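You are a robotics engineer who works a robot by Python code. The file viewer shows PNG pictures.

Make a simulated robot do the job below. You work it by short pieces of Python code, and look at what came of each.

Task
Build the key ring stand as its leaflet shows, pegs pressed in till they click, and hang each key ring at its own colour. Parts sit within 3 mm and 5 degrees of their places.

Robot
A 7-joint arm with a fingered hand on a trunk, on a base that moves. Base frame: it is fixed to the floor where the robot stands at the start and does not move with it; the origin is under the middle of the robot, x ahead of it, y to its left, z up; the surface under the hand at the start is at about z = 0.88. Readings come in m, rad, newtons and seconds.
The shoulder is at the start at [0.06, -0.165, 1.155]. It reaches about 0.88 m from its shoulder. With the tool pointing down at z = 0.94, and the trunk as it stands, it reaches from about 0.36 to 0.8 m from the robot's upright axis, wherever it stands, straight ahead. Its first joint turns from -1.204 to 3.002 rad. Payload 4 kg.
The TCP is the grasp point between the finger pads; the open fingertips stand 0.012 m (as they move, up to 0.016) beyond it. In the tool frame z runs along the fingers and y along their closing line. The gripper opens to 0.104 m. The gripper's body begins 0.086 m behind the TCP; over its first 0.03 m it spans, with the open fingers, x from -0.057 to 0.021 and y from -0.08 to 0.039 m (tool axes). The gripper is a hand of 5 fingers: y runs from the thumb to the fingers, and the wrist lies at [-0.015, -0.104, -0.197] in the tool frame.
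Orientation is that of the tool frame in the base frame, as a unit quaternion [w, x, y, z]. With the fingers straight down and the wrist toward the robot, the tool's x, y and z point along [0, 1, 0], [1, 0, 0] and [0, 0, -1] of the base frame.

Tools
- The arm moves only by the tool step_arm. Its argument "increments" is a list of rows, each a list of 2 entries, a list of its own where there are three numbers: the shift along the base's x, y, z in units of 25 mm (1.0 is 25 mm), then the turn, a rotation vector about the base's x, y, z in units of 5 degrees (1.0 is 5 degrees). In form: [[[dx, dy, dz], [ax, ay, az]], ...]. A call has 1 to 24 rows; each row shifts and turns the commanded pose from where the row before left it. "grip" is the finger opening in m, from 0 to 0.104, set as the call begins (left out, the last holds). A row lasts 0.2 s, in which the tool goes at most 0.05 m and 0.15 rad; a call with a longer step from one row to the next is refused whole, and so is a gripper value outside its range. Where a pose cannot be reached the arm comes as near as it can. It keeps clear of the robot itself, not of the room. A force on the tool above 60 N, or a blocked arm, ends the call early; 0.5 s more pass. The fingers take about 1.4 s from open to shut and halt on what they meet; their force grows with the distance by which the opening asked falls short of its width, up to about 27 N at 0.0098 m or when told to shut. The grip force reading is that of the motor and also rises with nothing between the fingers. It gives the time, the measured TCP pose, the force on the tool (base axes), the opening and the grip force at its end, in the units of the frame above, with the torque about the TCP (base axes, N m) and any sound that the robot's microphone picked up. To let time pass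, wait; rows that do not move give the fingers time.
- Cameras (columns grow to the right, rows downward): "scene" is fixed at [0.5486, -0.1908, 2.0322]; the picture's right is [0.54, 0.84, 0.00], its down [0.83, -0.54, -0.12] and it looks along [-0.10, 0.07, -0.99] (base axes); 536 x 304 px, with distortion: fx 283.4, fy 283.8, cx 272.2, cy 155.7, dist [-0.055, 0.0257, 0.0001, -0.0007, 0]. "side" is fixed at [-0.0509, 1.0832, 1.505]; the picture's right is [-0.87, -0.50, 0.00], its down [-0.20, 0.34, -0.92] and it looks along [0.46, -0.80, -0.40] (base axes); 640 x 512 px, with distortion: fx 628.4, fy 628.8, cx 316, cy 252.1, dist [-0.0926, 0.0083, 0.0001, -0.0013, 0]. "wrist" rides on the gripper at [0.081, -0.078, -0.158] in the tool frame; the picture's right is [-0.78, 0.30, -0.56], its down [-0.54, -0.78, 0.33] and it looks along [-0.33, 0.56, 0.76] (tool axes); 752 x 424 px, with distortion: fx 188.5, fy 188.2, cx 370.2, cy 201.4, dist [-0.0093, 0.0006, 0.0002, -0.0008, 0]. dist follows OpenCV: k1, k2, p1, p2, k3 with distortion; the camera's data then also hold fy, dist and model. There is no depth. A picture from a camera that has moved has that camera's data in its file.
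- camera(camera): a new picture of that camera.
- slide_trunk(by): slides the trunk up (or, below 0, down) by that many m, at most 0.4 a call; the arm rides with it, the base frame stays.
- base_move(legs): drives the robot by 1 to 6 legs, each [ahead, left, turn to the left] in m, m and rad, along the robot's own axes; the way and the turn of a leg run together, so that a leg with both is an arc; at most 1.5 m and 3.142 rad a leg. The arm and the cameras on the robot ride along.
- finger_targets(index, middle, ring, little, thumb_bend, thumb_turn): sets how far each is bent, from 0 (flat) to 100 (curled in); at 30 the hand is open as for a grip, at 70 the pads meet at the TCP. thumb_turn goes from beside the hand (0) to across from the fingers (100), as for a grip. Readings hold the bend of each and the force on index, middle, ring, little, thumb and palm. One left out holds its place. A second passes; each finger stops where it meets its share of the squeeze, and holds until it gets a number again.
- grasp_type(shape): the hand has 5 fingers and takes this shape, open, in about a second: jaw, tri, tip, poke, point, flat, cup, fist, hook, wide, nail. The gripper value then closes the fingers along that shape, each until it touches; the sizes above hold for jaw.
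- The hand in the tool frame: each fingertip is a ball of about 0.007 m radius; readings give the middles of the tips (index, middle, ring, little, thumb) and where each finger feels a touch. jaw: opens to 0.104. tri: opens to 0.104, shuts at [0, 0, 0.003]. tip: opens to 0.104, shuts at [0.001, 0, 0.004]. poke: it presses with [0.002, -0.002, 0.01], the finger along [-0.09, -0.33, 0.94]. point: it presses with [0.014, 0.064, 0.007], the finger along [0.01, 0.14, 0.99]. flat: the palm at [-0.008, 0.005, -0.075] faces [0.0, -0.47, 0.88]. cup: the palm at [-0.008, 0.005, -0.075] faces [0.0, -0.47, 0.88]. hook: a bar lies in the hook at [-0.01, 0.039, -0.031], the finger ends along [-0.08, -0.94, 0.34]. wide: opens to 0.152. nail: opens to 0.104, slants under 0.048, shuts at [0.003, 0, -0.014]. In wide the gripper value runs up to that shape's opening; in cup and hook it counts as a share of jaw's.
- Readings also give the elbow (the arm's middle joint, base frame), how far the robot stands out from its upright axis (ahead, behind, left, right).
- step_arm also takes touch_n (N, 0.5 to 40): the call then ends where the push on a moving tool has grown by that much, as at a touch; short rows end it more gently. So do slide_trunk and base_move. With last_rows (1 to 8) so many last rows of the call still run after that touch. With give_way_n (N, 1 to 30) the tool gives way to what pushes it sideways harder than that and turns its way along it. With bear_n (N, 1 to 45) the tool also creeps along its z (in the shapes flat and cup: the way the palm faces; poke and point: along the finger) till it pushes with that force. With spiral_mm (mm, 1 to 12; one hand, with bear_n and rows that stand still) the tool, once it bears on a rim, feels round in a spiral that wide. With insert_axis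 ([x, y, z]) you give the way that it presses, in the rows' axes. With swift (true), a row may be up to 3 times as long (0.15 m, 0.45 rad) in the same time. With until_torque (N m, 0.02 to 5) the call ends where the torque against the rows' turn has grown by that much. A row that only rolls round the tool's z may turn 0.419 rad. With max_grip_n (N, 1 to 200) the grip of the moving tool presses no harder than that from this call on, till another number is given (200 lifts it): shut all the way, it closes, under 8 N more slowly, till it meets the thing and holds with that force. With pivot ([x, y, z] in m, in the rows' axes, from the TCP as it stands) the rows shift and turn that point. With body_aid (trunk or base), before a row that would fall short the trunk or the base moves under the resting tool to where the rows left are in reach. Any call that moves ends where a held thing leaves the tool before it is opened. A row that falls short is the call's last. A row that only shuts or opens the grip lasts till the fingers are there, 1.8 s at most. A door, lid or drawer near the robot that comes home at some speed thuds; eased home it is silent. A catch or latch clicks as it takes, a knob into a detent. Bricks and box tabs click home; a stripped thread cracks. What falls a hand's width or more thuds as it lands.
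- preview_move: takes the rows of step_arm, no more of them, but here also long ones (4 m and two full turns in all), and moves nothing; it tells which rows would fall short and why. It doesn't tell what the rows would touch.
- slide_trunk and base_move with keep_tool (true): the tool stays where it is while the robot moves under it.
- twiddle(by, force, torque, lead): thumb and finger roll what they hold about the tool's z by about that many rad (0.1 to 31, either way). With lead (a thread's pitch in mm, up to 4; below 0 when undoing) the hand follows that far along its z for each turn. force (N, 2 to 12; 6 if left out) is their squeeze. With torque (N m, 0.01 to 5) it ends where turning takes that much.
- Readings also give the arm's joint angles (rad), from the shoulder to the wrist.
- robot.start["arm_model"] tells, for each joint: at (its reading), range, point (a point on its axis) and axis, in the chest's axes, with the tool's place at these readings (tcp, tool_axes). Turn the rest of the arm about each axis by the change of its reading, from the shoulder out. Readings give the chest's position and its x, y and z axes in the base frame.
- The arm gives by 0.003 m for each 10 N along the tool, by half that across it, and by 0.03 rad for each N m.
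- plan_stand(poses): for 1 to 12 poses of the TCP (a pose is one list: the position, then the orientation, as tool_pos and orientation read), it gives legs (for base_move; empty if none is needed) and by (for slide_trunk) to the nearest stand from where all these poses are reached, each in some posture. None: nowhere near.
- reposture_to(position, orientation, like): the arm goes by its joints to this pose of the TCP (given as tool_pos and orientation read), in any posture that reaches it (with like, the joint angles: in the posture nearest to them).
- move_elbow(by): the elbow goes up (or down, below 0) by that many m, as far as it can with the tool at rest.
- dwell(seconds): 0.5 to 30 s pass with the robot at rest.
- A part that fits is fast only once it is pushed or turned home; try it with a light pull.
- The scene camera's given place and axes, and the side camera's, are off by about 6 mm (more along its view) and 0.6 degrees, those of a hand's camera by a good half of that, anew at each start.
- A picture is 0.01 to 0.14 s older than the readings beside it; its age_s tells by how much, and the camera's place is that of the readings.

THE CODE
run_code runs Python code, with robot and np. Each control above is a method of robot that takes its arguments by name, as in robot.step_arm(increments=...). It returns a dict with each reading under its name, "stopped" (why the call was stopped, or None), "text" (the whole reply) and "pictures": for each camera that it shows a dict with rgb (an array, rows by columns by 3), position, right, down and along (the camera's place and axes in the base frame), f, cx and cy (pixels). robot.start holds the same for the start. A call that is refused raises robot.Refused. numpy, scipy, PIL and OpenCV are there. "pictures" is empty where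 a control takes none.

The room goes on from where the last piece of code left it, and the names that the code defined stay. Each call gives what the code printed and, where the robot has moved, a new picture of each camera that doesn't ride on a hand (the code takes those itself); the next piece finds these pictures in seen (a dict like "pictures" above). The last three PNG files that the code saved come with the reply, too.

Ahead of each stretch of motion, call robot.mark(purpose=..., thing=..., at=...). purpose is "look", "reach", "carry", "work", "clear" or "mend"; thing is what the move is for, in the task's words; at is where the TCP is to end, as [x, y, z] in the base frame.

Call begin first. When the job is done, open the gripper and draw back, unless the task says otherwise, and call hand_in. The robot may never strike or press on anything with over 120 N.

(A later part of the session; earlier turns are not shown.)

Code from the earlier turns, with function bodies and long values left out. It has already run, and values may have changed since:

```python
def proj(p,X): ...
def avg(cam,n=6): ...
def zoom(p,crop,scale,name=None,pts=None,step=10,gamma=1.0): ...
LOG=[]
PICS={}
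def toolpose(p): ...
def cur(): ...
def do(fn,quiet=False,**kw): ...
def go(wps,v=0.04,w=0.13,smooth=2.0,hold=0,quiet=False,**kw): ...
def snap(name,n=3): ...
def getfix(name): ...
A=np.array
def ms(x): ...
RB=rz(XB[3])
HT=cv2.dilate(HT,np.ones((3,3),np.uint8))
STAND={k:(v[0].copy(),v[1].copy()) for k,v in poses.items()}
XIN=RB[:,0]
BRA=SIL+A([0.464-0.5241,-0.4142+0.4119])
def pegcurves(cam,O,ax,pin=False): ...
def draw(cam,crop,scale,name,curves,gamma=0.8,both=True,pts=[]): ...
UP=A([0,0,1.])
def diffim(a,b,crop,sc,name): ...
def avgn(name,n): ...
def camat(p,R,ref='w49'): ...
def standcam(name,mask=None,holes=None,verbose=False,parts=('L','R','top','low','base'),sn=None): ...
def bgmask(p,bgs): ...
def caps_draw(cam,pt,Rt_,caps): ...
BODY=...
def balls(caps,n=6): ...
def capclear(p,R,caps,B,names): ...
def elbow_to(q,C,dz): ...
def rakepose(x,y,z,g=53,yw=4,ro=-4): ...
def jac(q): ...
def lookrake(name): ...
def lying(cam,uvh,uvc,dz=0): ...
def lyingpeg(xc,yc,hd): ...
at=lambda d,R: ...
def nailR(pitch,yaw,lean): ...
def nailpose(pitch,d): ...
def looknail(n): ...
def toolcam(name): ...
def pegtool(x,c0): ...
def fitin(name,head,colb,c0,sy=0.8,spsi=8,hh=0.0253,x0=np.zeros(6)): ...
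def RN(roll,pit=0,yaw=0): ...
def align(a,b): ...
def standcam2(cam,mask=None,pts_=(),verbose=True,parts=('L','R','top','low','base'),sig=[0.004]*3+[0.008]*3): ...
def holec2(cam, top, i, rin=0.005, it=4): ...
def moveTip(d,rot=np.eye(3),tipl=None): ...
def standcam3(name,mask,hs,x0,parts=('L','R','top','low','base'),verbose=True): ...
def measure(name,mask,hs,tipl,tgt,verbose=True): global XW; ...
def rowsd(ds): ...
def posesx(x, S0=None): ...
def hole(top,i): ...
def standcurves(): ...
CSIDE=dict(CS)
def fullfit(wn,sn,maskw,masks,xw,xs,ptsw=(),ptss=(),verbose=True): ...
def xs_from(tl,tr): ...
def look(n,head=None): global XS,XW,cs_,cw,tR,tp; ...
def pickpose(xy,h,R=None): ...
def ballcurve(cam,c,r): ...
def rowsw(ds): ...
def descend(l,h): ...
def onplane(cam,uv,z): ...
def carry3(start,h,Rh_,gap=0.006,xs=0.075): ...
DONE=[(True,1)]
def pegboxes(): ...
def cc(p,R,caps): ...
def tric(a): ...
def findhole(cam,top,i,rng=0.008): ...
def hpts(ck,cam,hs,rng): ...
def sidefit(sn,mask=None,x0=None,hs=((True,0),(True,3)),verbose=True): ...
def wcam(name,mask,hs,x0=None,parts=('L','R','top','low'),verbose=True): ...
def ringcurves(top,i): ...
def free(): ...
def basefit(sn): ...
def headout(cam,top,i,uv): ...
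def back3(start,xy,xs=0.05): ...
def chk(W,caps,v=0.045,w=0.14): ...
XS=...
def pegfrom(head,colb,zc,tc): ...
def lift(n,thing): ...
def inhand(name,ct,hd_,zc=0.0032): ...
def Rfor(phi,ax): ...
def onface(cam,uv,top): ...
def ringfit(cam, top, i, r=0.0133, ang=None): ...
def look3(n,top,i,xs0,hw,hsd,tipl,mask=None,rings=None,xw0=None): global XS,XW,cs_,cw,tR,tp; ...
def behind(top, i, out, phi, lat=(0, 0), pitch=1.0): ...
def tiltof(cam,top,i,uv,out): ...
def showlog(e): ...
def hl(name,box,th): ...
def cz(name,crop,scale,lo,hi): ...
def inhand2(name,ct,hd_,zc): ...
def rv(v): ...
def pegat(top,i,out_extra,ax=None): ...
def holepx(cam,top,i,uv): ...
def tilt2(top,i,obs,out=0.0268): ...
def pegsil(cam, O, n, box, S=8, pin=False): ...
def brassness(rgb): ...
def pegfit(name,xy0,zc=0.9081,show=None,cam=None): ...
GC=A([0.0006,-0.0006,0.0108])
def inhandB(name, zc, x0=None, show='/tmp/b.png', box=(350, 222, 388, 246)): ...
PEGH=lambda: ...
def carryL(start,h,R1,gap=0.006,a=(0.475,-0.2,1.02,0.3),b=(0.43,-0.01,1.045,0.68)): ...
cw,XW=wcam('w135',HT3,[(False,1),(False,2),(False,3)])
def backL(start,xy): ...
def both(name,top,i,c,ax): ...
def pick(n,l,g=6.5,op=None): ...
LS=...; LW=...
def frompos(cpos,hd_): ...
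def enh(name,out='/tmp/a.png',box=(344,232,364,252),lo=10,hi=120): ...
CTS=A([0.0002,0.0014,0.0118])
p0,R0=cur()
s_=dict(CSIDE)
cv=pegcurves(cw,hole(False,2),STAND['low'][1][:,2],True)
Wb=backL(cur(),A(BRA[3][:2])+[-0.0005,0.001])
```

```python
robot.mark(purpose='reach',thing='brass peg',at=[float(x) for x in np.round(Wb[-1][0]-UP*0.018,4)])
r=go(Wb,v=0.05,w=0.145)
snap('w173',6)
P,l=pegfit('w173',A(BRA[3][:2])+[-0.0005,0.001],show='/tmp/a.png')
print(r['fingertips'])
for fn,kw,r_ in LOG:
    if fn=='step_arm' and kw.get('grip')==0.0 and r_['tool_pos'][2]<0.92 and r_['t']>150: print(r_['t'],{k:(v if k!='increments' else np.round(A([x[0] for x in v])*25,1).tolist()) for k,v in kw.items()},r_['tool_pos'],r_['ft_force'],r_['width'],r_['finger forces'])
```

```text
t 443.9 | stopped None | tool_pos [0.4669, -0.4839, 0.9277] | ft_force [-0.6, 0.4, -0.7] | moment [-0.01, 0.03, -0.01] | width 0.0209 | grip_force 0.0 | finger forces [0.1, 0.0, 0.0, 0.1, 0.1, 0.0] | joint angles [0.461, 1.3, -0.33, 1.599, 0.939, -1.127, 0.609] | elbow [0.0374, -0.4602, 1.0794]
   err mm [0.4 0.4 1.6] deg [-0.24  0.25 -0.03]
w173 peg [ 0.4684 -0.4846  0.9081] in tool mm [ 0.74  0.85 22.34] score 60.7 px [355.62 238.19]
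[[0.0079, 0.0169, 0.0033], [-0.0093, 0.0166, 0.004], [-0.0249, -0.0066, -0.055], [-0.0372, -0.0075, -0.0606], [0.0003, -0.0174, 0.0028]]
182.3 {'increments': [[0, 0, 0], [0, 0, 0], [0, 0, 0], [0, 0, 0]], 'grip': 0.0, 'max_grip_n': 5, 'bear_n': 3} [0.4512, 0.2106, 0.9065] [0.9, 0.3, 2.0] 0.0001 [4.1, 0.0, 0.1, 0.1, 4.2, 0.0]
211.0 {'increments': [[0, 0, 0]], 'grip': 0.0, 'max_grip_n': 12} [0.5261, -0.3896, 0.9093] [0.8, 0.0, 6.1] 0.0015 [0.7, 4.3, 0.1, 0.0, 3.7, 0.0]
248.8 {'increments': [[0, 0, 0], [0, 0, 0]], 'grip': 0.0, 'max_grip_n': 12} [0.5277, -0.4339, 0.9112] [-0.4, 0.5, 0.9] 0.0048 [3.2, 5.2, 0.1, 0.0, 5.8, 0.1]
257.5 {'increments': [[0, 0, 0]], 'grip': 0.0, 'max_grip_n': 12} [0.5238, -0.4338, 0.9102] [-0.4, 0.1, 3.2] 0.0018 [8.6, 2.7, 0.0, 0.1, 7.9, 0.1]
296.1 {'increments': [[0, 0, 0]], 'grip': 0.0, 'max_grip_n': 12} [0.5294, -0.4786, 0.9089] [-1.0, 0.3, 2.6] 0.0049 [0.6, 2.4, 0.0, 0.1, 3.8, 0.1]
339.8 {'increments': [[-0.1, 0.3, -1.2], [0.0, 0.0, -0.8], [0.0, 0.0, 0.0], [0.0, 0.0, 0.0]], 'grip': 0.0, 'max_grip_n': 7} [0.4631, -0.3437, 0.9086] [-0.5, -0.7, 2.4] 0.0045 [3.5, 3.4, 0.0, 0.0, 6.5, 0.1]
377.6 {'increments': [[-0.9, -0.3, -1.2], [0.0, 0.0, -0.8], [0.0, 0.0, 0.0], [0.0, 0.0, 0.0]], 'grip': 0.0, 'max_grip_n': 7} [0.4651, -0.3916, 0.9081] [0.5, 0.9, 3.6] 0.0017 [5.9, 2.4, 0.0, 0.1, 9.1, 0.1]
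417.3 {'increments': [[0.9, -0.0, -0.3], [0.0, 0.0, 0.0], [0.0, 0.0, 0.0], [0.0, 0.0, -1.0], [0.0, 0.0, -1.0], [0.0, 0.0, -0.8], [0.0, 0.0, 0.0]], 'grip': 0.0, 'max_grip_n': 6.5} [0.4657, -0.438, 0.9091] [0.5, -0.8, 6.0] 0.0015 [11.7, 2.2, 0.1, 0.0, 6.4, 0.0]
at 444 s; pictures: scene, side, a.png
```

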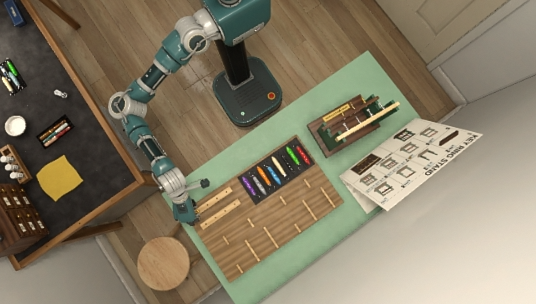

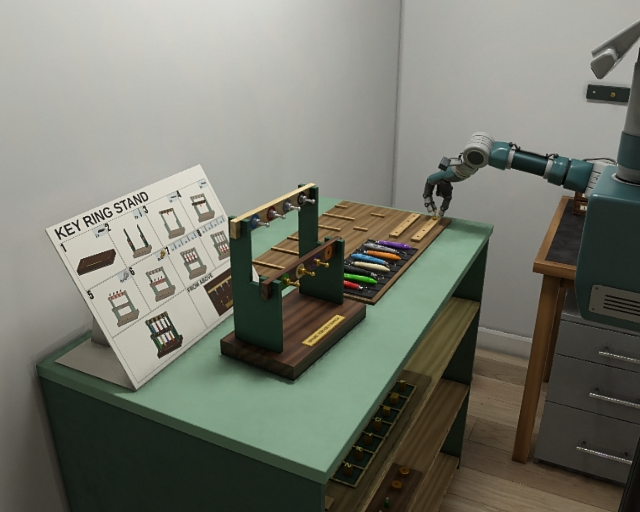

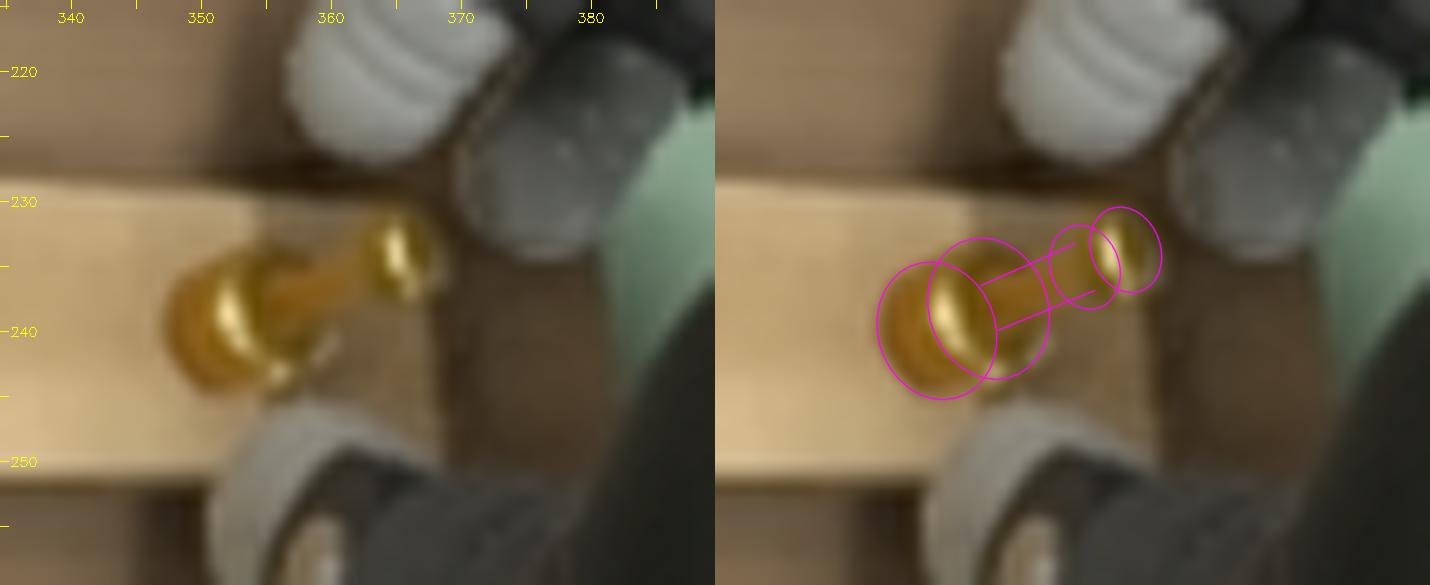

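```python
h=(l[2]+0.008-GC[2])*1000
r=do('step_arm',increments=descend(l,h)+rowsw([[0,0,-0.8]]*2),touch_n=1.5)
snap('w174',6); P_,l_=pegfit('w174',P[:2],show='/tmp/a.png'); print(r['fingertips'])
for n in range(140,166):
    k='w%d'%n
    if k in PICS:
        pt,Rt=toolpose(PICS[k])
        if pt[2]<0.912: print(k,np.round(pt,4))
```

```text
t 446.2 | stopped stopped in row 9: the force on the tool changed by as much as was asked; the commanded pose now lies on the row's line, as far along as the tool got | tool_pos [0.4679, -0.4842, 0.9087] | ft_force [0.0, -0.7, 1.7] | moment [-0.05, 0.01, 0.0] | width 0.0198 | grip_force 0.0 | finger forces [0.0, 1.9, 0.0, 0.0, 0.0, 0.0] | joint angles [0.436, 1.283, -0.337, 1.581, 0.916, -1.089, 0.614] | elbow [0.0376, -0.4553, 1.0703]
    touch : [None, [-0.0116, 0.0135, 0.0121], None, None, None]
    stopped in row 9 : the force on the tool changed by as much as was asked; the commanded pose now lies on the row's line, as far along as the tool got
w174 peg [ 0.467  -0.4826  0.9081] in tool mm [ 1.92 -1.43  2.1 ] score 67.8 px [364.01 236.02]
[[0.0079, 0.0169, 0.0033], [-0.0093, 0.0166, 0.004], [-0.0249, -0.0066, -0.055], [-0.0372, -0.0075, -0.0606], [0.0003, -0.0174, 0.0028]]
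w148 [ 0.4661 -0.3915  0.9112]
w149 [ 0.4654 -0.3913  0.9118]
w162 [ 0.4654 -0.4372  0.9105]
w163 [ 0.4651 -0.438   0.9111]
w164 [ 0.4658 -0.4373  0.9098]
at 446 s; pictures: scene, side, a.png
```

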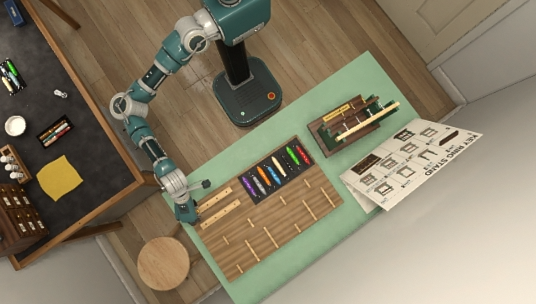

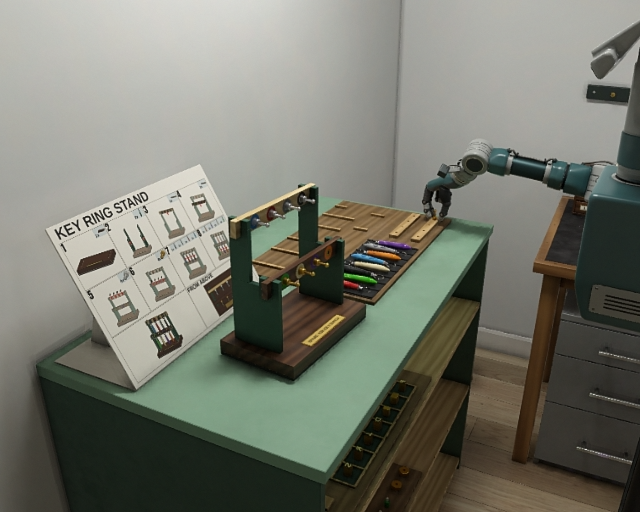

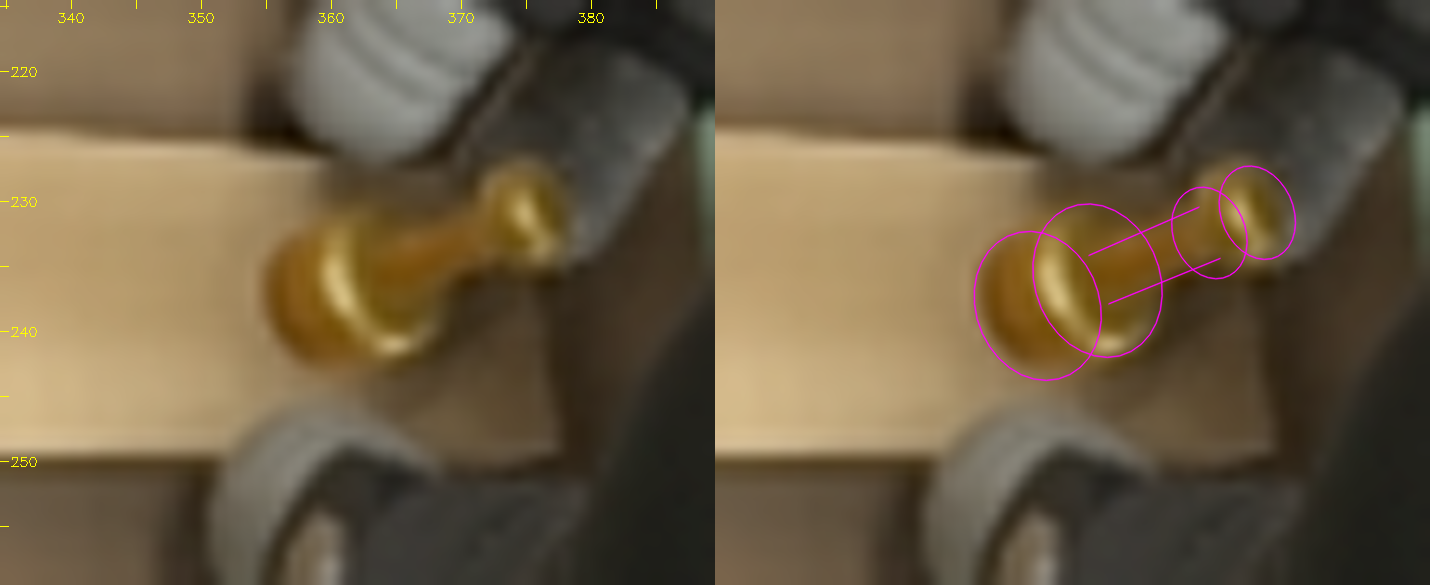

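```python
d=cur()[1]@A([l_[0]-GC[0],l_[1]-GC[1],0])*1000*0.6; d[2]=0; print(d)
r=do('step_arm',increments=rowsw([d+[0,0,-1.4],[0,0,-0.9],[0,0,0],[0,0,0]]),grip=0.0,max_grip_n=7)
print(r['fingertips'])
snap('w175',6); P_,l_=pegfit('w175',P[:2])
zoom(PICS['w175'],(345,215,395,260),16,'/tmp/a.png',gamma=0.8,step=5)
```

```text
[-0.1143  0.9251  0.    ]
t 447.6 | stopped None | tool_pos [0.4683, -0.483, 0.9093] | ft_force [0.3, -0.4, 5.8] | moment [-0.02, -0.08, 0.02] | width 0.0044 | grip_force 7.0 | finger forces [8.5, 1.7, 0.1, 0.0, 5.5, 0.0] | joint angles [0.435, 1.283, -0.337, 1.585, 0.913, -1.087, 0.618] | elbow [0.0395, -0.4584, 1.0708]
    mean force : [1.51, -0.79, 5.74]
    touch : [[0.0066, 0.0107, 0.0098], [-0.0044, 0.0045, 0.0029], None, None, [0.0017, -0.0071, 0.0059]]
[[0.0087, 0.0093, 0.0043], [-0.0091, 0.007, 0.0025], [-0.0245, -0.0074, -0.0586], [-0.0358, -0.0078, -0.064], [0.0, -0.0107, 0.0027]]
w175 peg [ 0.4677 -0.482   0.9081] in tool mm [ 0.97 -0.47  3.06] score 48.5 px [364.53 235.82]
at 448 s; pictures: scene, side, a.png
```

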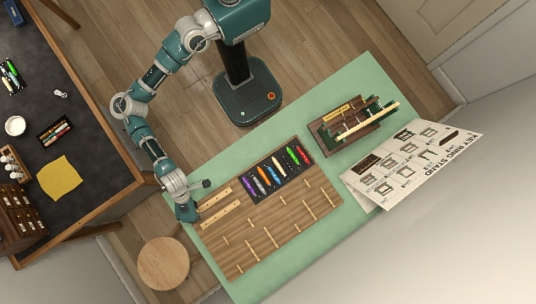

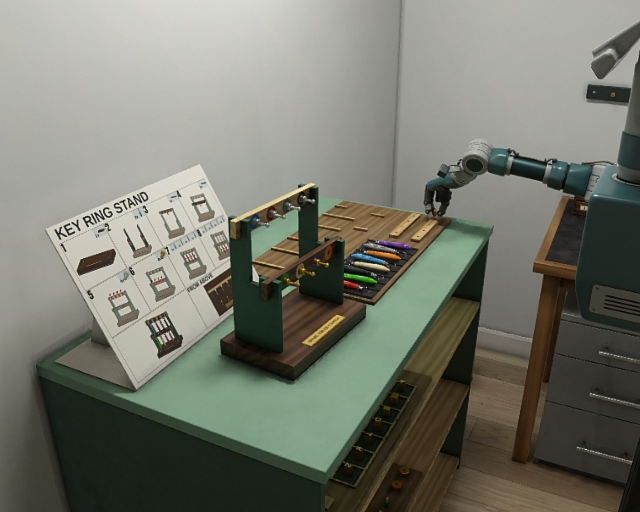

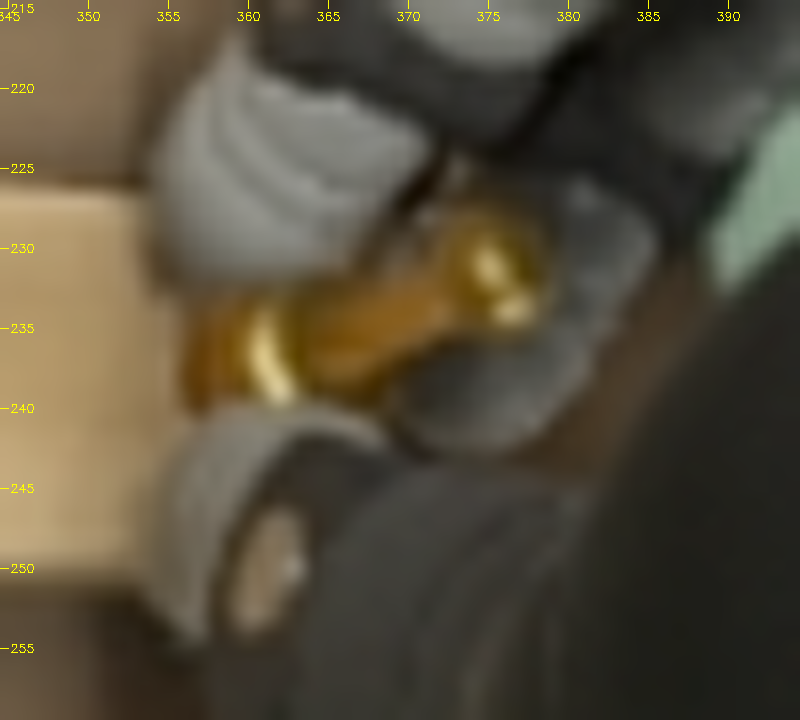

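```python
r=lift(176,'brass peg')
```

```text
t 449.1 | stopped None | tool_pos [0.4677, -0.4828, 0.9189] | ft_force [-0.4, -0.1, -1.1] | moment [0.0, -0.04, -0.03] | width 0.0048 | grip_force 7.3 | finger forces [3.9, 2.4, 0.1, 0.1, 5.3, 0.0] | joint angles [0.452, 1.288, -0.332, 1.592, 0.927, -1.115, 0.609] | elbow [0.0379, -0.4567, 1.0716]
    touch : [[0.0053, 0.0044, 0.0048], [-0.0046, 0.005, 0.0031], None, None, [-0.0006, -0.0042, 0.0026]]
[[0.0087, 0.0093, 0.0043], [-0.0091, 0.007, 0.0025], [-0.025, -0.0048, -0.0647], [-0.0369, -0.0064, -0.0695], [-0.0008, -0.0101, 0.0015]]
at 449 s; pictures: scene, side, a.png
```

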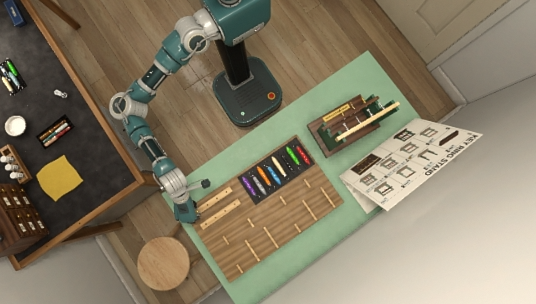

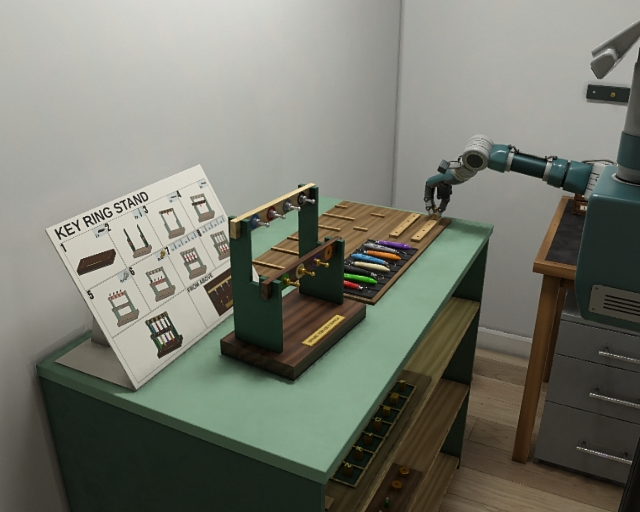

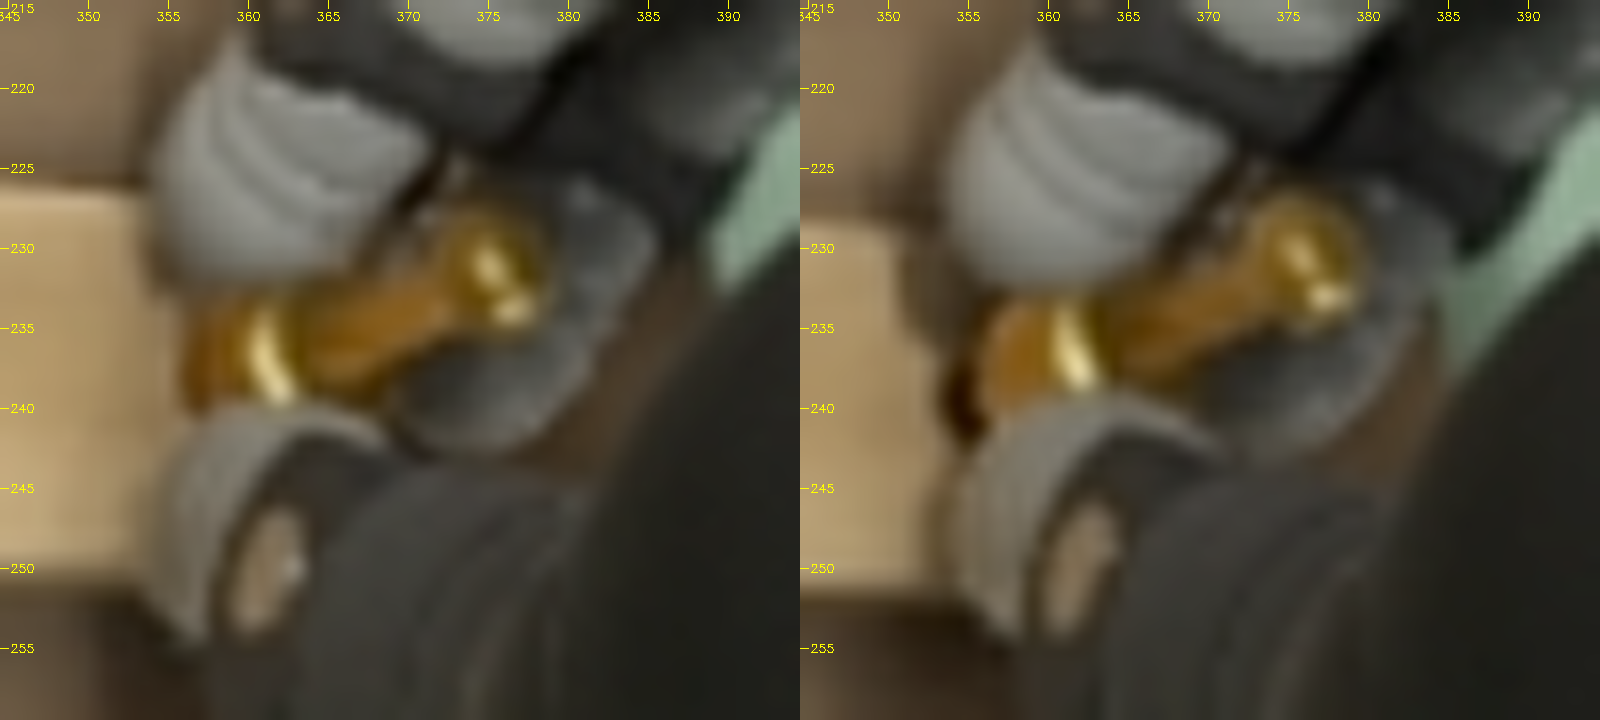

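```python
c,ax,TT=inhand2('w176',(365.2,235.4),(376.0,230.5),0.0025)
tc=toolcam('w176'); draw(tc,(345,215,395,260),15,'/tmp/a.png',pegcurves(tc,c+ax*0.0083,-ax,True),gamma=0.8)
for phi in (-85,-80,-90,-95):
    R1=Rfor(phi,ax); h3=hole(False,3)
    print(phi)
    for dep in (0.0,0.005):
        print(cc(h3-R1@TT+XIN*dep,R1,BODY+tric(0.012)))
R1=Rfor(-85,ax)
W=carryL(cur(),hole(False,3)+[0.0025,-0.002,-0.0003],R1,gap=0.006)
_=chk(W,BODY+tric(0.012)+PEGH(),0.05,0.145)
print([np.round(w[0],3) for w in W])
```

```text
collar top [0.7 0.  2.5] axis [-0.005 -0.068  0.998] tip [ 0.6 -1.  18. ]
-85
{'sides': 6.7, 'base': 97.6, 'top': 95.3, 'low': 6.7, 'table': 38.7, 'pegs': 15.6}
{'sides': 4.5, 'base': 96.9, 'top': 91.7, 'low': 1.7, 'table': 38.0, 'pegs': 13.6}
-80
{'sides': 6.8, 'base': 93.8, 'top': 94.6, 'low': 6.7, 'table': 31.3, 'pegs': 15.1}
{'sides': 4.6, 'base': 93.1, 'top': 91.0, 'low': 1.7, 'table': 30.5, 'pegs': 13.1}
-90
{'sides': 6.7, 'base': 101.3, 'top': 96.0, 'low': 6.7, 'table': 46.9, 'pegs': 16.4}
{'sides': 4.5, 'base': 100.6, 'top': 92.4, 'low': 1.7, 'table': 46.3, 'pegs': 14.4}
-95
{'sides': 6.8, 'base': 100.2, 'top': 96.7, 'low': 6.7, 'table': 55.7, 'pegs': 15.7}
{'sides': 4.6, 'base': 100.1, 'top': 93.1, 'low': 1.7, 'table': 55.1, 'pegs': 13.7}
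23 err 0.0001 margin 0.08 [0.041 0.104 0.102] [ 1.04  0.55 -1.44  2.2  -0.42 -0.91 -0.06] elbow [ 0.235 -0.298  1.006]
[28.3, 46.0, 63.6, 74.9, 85.9, 96.9, 108.1, 118.0, 124.7, 128.6, 132.7, 117.7, 90.5, 69.9, 57.8, 47.5, 35.6, 32.5, 28.2, 24.6, 15.6, 7.8, 4.0]
[array([ 0.467, -0.478,  0.957]), array([ 0.475, -0.2  ,  1.02 ]), array([ 0.43 , -0.01 ,  1.045]), array([0.398, 0.096, 1.039]), array([0.41 , 0.129, 1.035]), array([0.442, 0.132, 1.035])]
at 449 s; pictures: a.png
```

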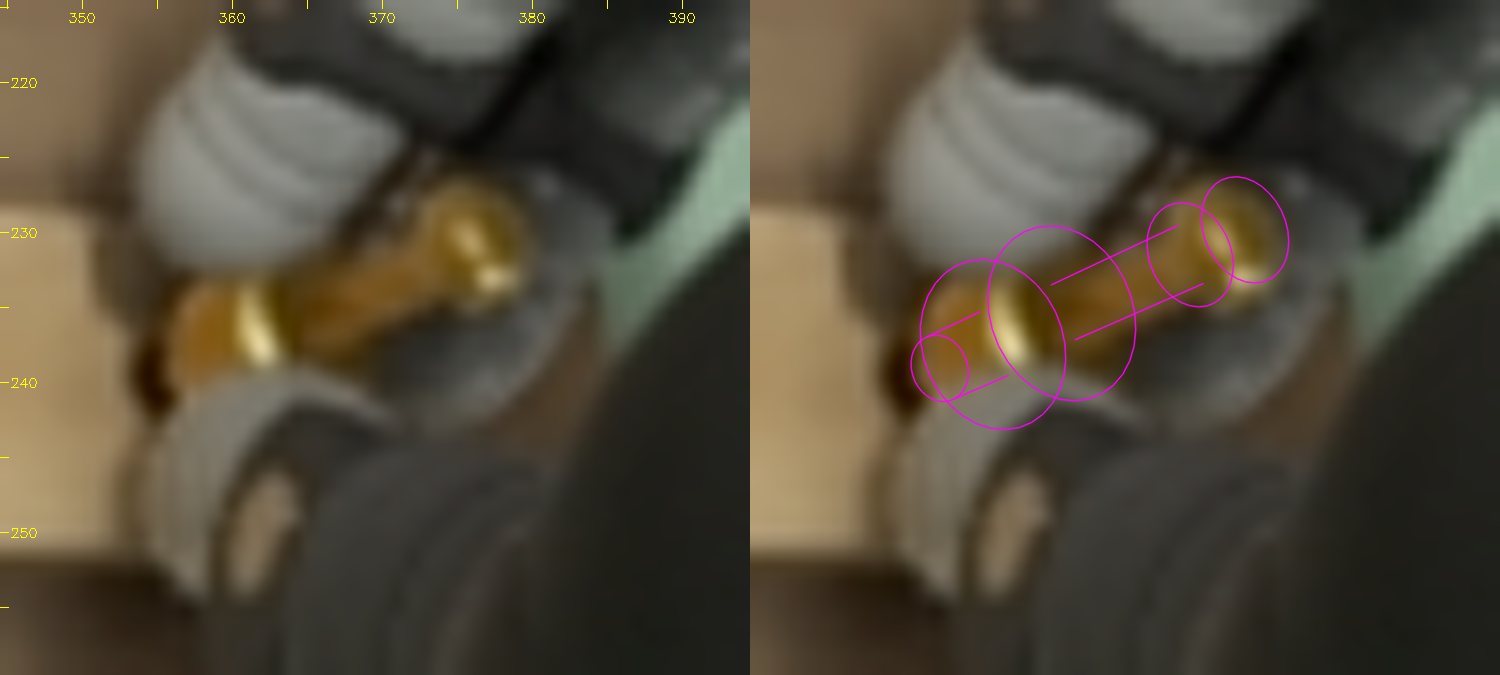

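```python
W=carryL(cur(),hole(False,3)+[0.0025,-0.0022,-0.0005],R1,gap=0.006)
robot.mark(purpose='carry',thing='brass peg',at=[float(x) for x in np.round(W[-1][0],4)])
r=go(W,v=0.05,w=0.145)
print(r['fingertips'])
snap('w177',8); PICS['s177']=getfix('s'); s_=dict(CSIDE); s_['rgb']=avg('side',12)['rgb']
LW=LS=[(False,3)]
look3(177,False,3,xs_from(0,0),LW,LS,TT)
zoom(PICS['w177'],(340,215,388,255),18,'/tmp/b.png',gamma=0.7,step=5)
print(proj(cw,hole(False,3)))
```

```text
t 454.3 | stopped None | tool_pos [0.4431, 0.1306, 1.0334] | ft_force [0.6, 0.2, -0.6] | moment [-0.01, 0.03, 0.0] | width 0.0038 | grip_force 6.9 | finger forces [5.2, 3.6, 0.0, 0.0, 5.7, 0.0] | joint angles [1.021, 0.559, -1.431, 2.211, -0.431, -0.909, -0.066] | elbow [0.2339, -0.2981, 1.0023]
    touch : [[0.0053, 0.0048, 0.0048], [-0.0048, 0.004, 0.0038], None, None, [-0.0016, -0.0047, 0.0037]]
   err mm [-0.7 -1.8 -1.2] deg [0.23 0.02 0.07]
[[0.0081, 0.0082, 0.0036], [-0.0079, 0.0065, 0.0043], [-0.0251, -0.0054, -0.0657], [-0.0374, -0.0053, -0.0706], [-0.0008, -0.0101, 0.0015]]
pt res []
{('w', 'L'): (104, 0.09), ('w', 'R'): (162, 0.1), ('w', 'top'): (18, 0.4), ('w', 'low'): (111, 0.15), ('w', 'base'): (102, 0.13), ('s', 'L'): (134, 0.18), ('s', 'R'): (79, 0.2), ('s', 'top'): (91, 0.11), ('s', 'low'): (79, 0.13), ('s', 'base'): (70, 0.2)}
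cam [-2.7  2.6  0.7 -0.5 -0.7  0.9] tilts [-0.2 -1.5  0.9  2.1] top [  0.2  -0.1  -0.2  -1.1 -55.3  -0.6] low [-0.5 -1.  -0.3  0.2  3.1  0.6]
tip rel [-7.3 -0.7 -0.7]
[354.3979 240.2714]
at 454 s; pictures: scene, side, a.png, c.png, b.png
```

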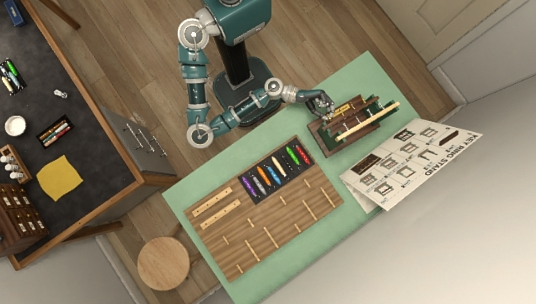

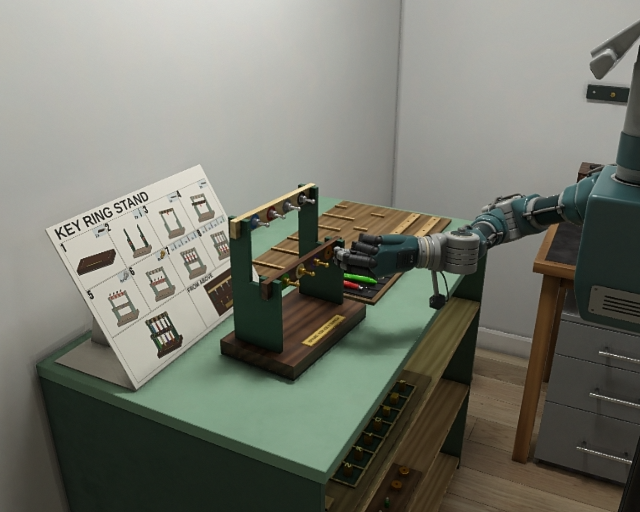

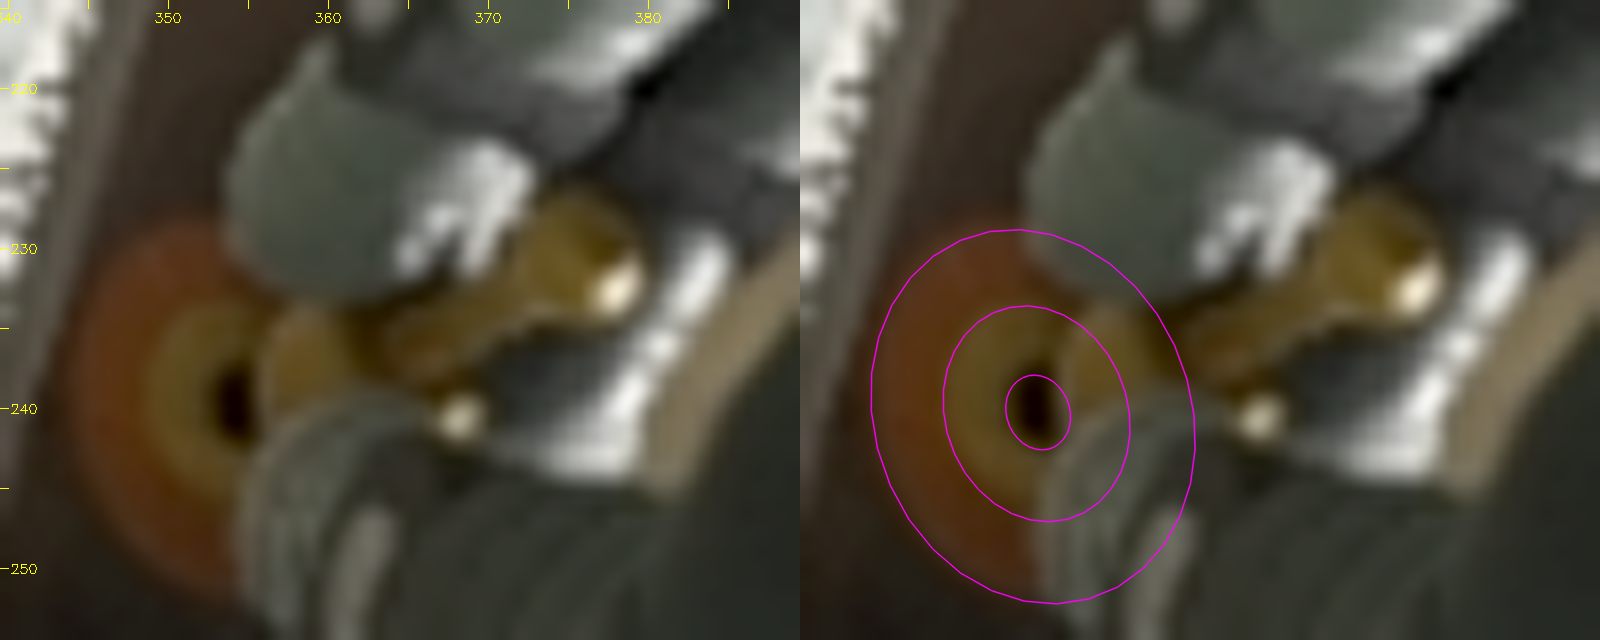

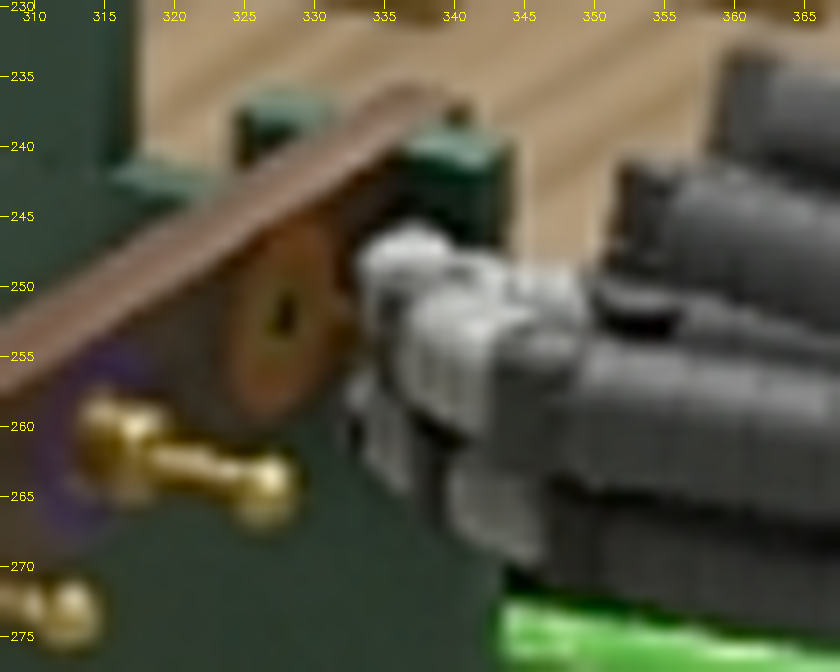

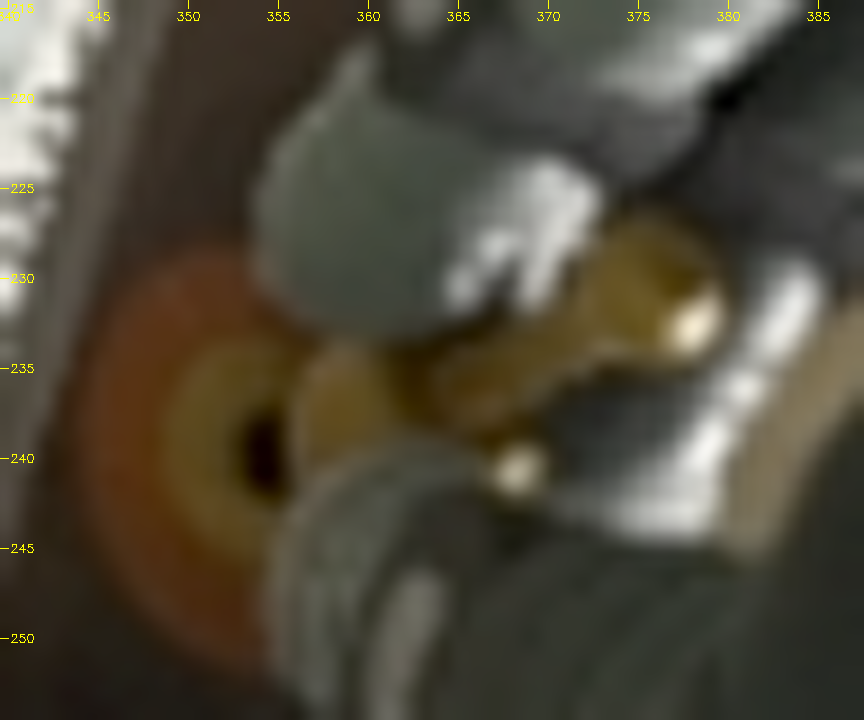

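```python
c,ax,TT=inhand2('w177',(365.0,236.2),(375.7,230.5),0.003)
both('w177',False,3,c,ax)
```

```text
collar top [ 0.4 -0.6  3. ] axis [-0.023 -0.111  0.994] tip [ 0.  -2.3 18.4]
tip rel [-6.7 -2.1 -0.2] axis [ 0.999 -0.042  0.014] side px [331.4 252.6]
at 454 s; pictures: b.png, c.png
```

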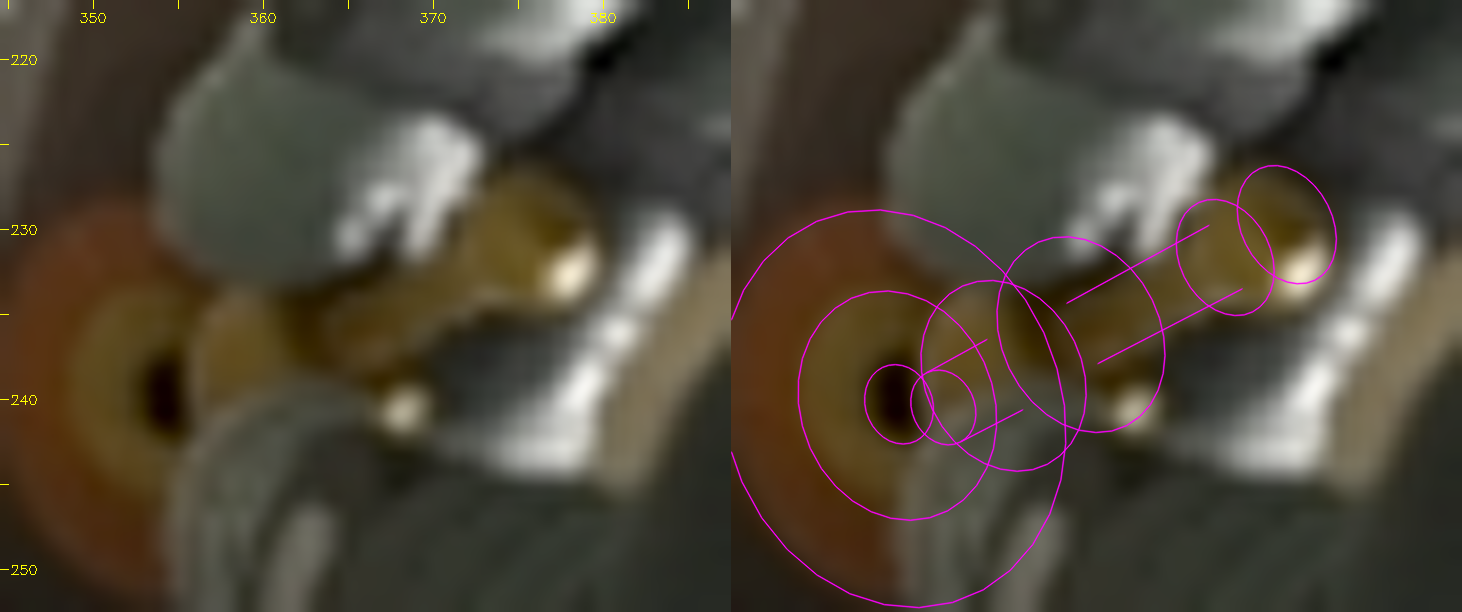

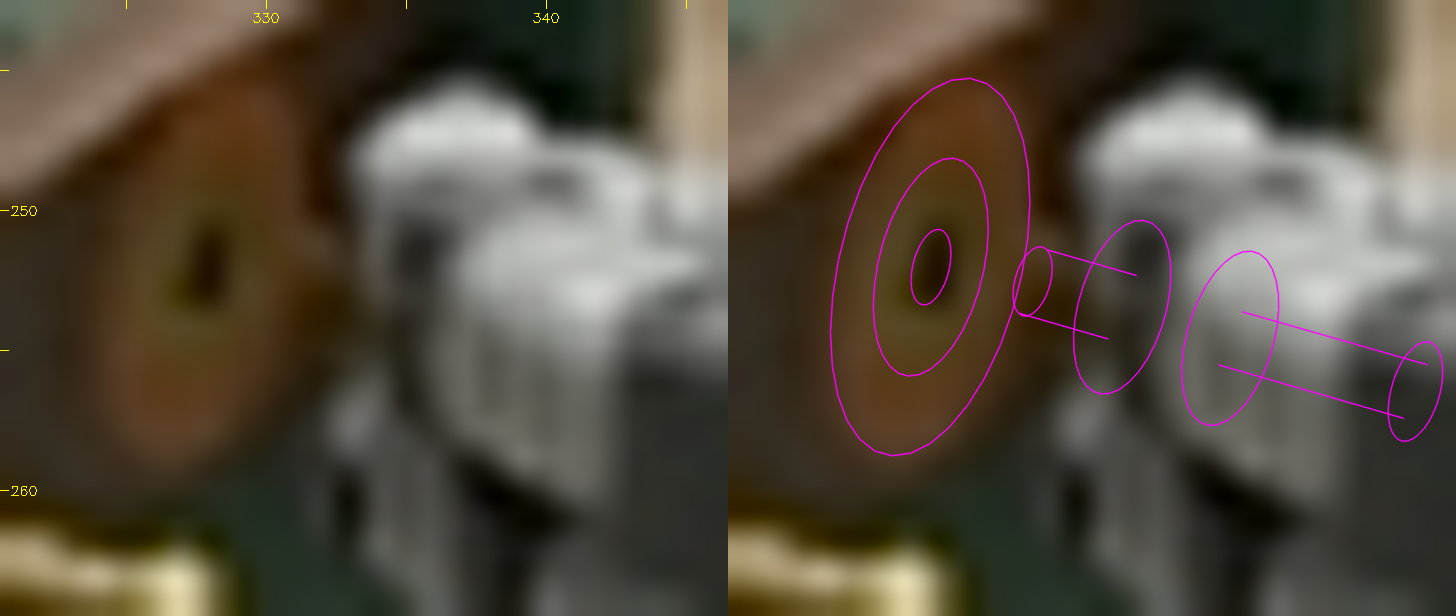

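```python
p0,R0=cur()
robot.mark(purpose='work',thing='brass peg',at=[float(x) for x in np.round(p0+RB@A([0.018,0.001,0.002]),4)])
r=do('step_arm',increments=rowsd([[2.2,0.5,-0.2],[1.8,0.3,-0.2],[1.0,0,0],[0,0,0]]))
snap('w178',8); PICS['s178']=getfix('s'); s_=dict(CSIDE); s_['rgb']=avg('side',12)['rgb']
look3(178,False,3,XS.copy(),LW,LS,TT)
both('w178',False,3,c,ax)
print(proj(cw,hole(False,3)))
```

```text
t 455.6 | stopped None | tool_pos [0.4469, 0.1324, 1.0317] | ft_force [-0.4, 0.3, -0.2] | moment [-0.03, 0.0, 0.02] | width 0.0038 | grip_force 6.5 | finger forces [4.9, 2.8, 0.0, 0.0, 5.7, 0.1] | joint angles [1.023, 0.552, -1.428, 2.192, -0.431, -0.895, -0.061] | elbow [0.2341, -0.2956, 1.0029]
    touch : [[0.0051, 0.0048, 0.0041], [-0.0057, 0.0047, 0.003], None, None, [0.0005, -0.0056, 0.0037]]
pt res []
{('w', 'L'): (100, 0.07), ('w', 'R'): (162, 0.12), ('w', 'top'): (20, 0.47), ('w', 'low'): (108, 0.14), ('w', 'base'): (105, 0.13), ('s', 'L'): (135, 0.19), ('s', 'R'): (79, 0.21), ('s', 'top'): (86, 0.13), ('s', 'low'): (76, 0.18), ('s', 'base'): (69, 0.2)}
cam [-2.5  3.7 -0.2 -0.3 -1.4  0.4] tilts [-0.4 -1.4  0.7  2.4] top [  0.1   0.   -0.2  -2.3 -69.4  -1.4] low [-0.5 -0.9 -0.2 -0.5  4.6  1. ]
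tip rel [-1.6 -0.1 -1.5]
tip rel [-1.6 -0.1 -1.5] axis [ 0.999 -0.042  0.014] side px [328.5 252.9]
[357.3969 241.2386]
at 456 s; pictures: scene, side, a.png, b.png, c.png
```

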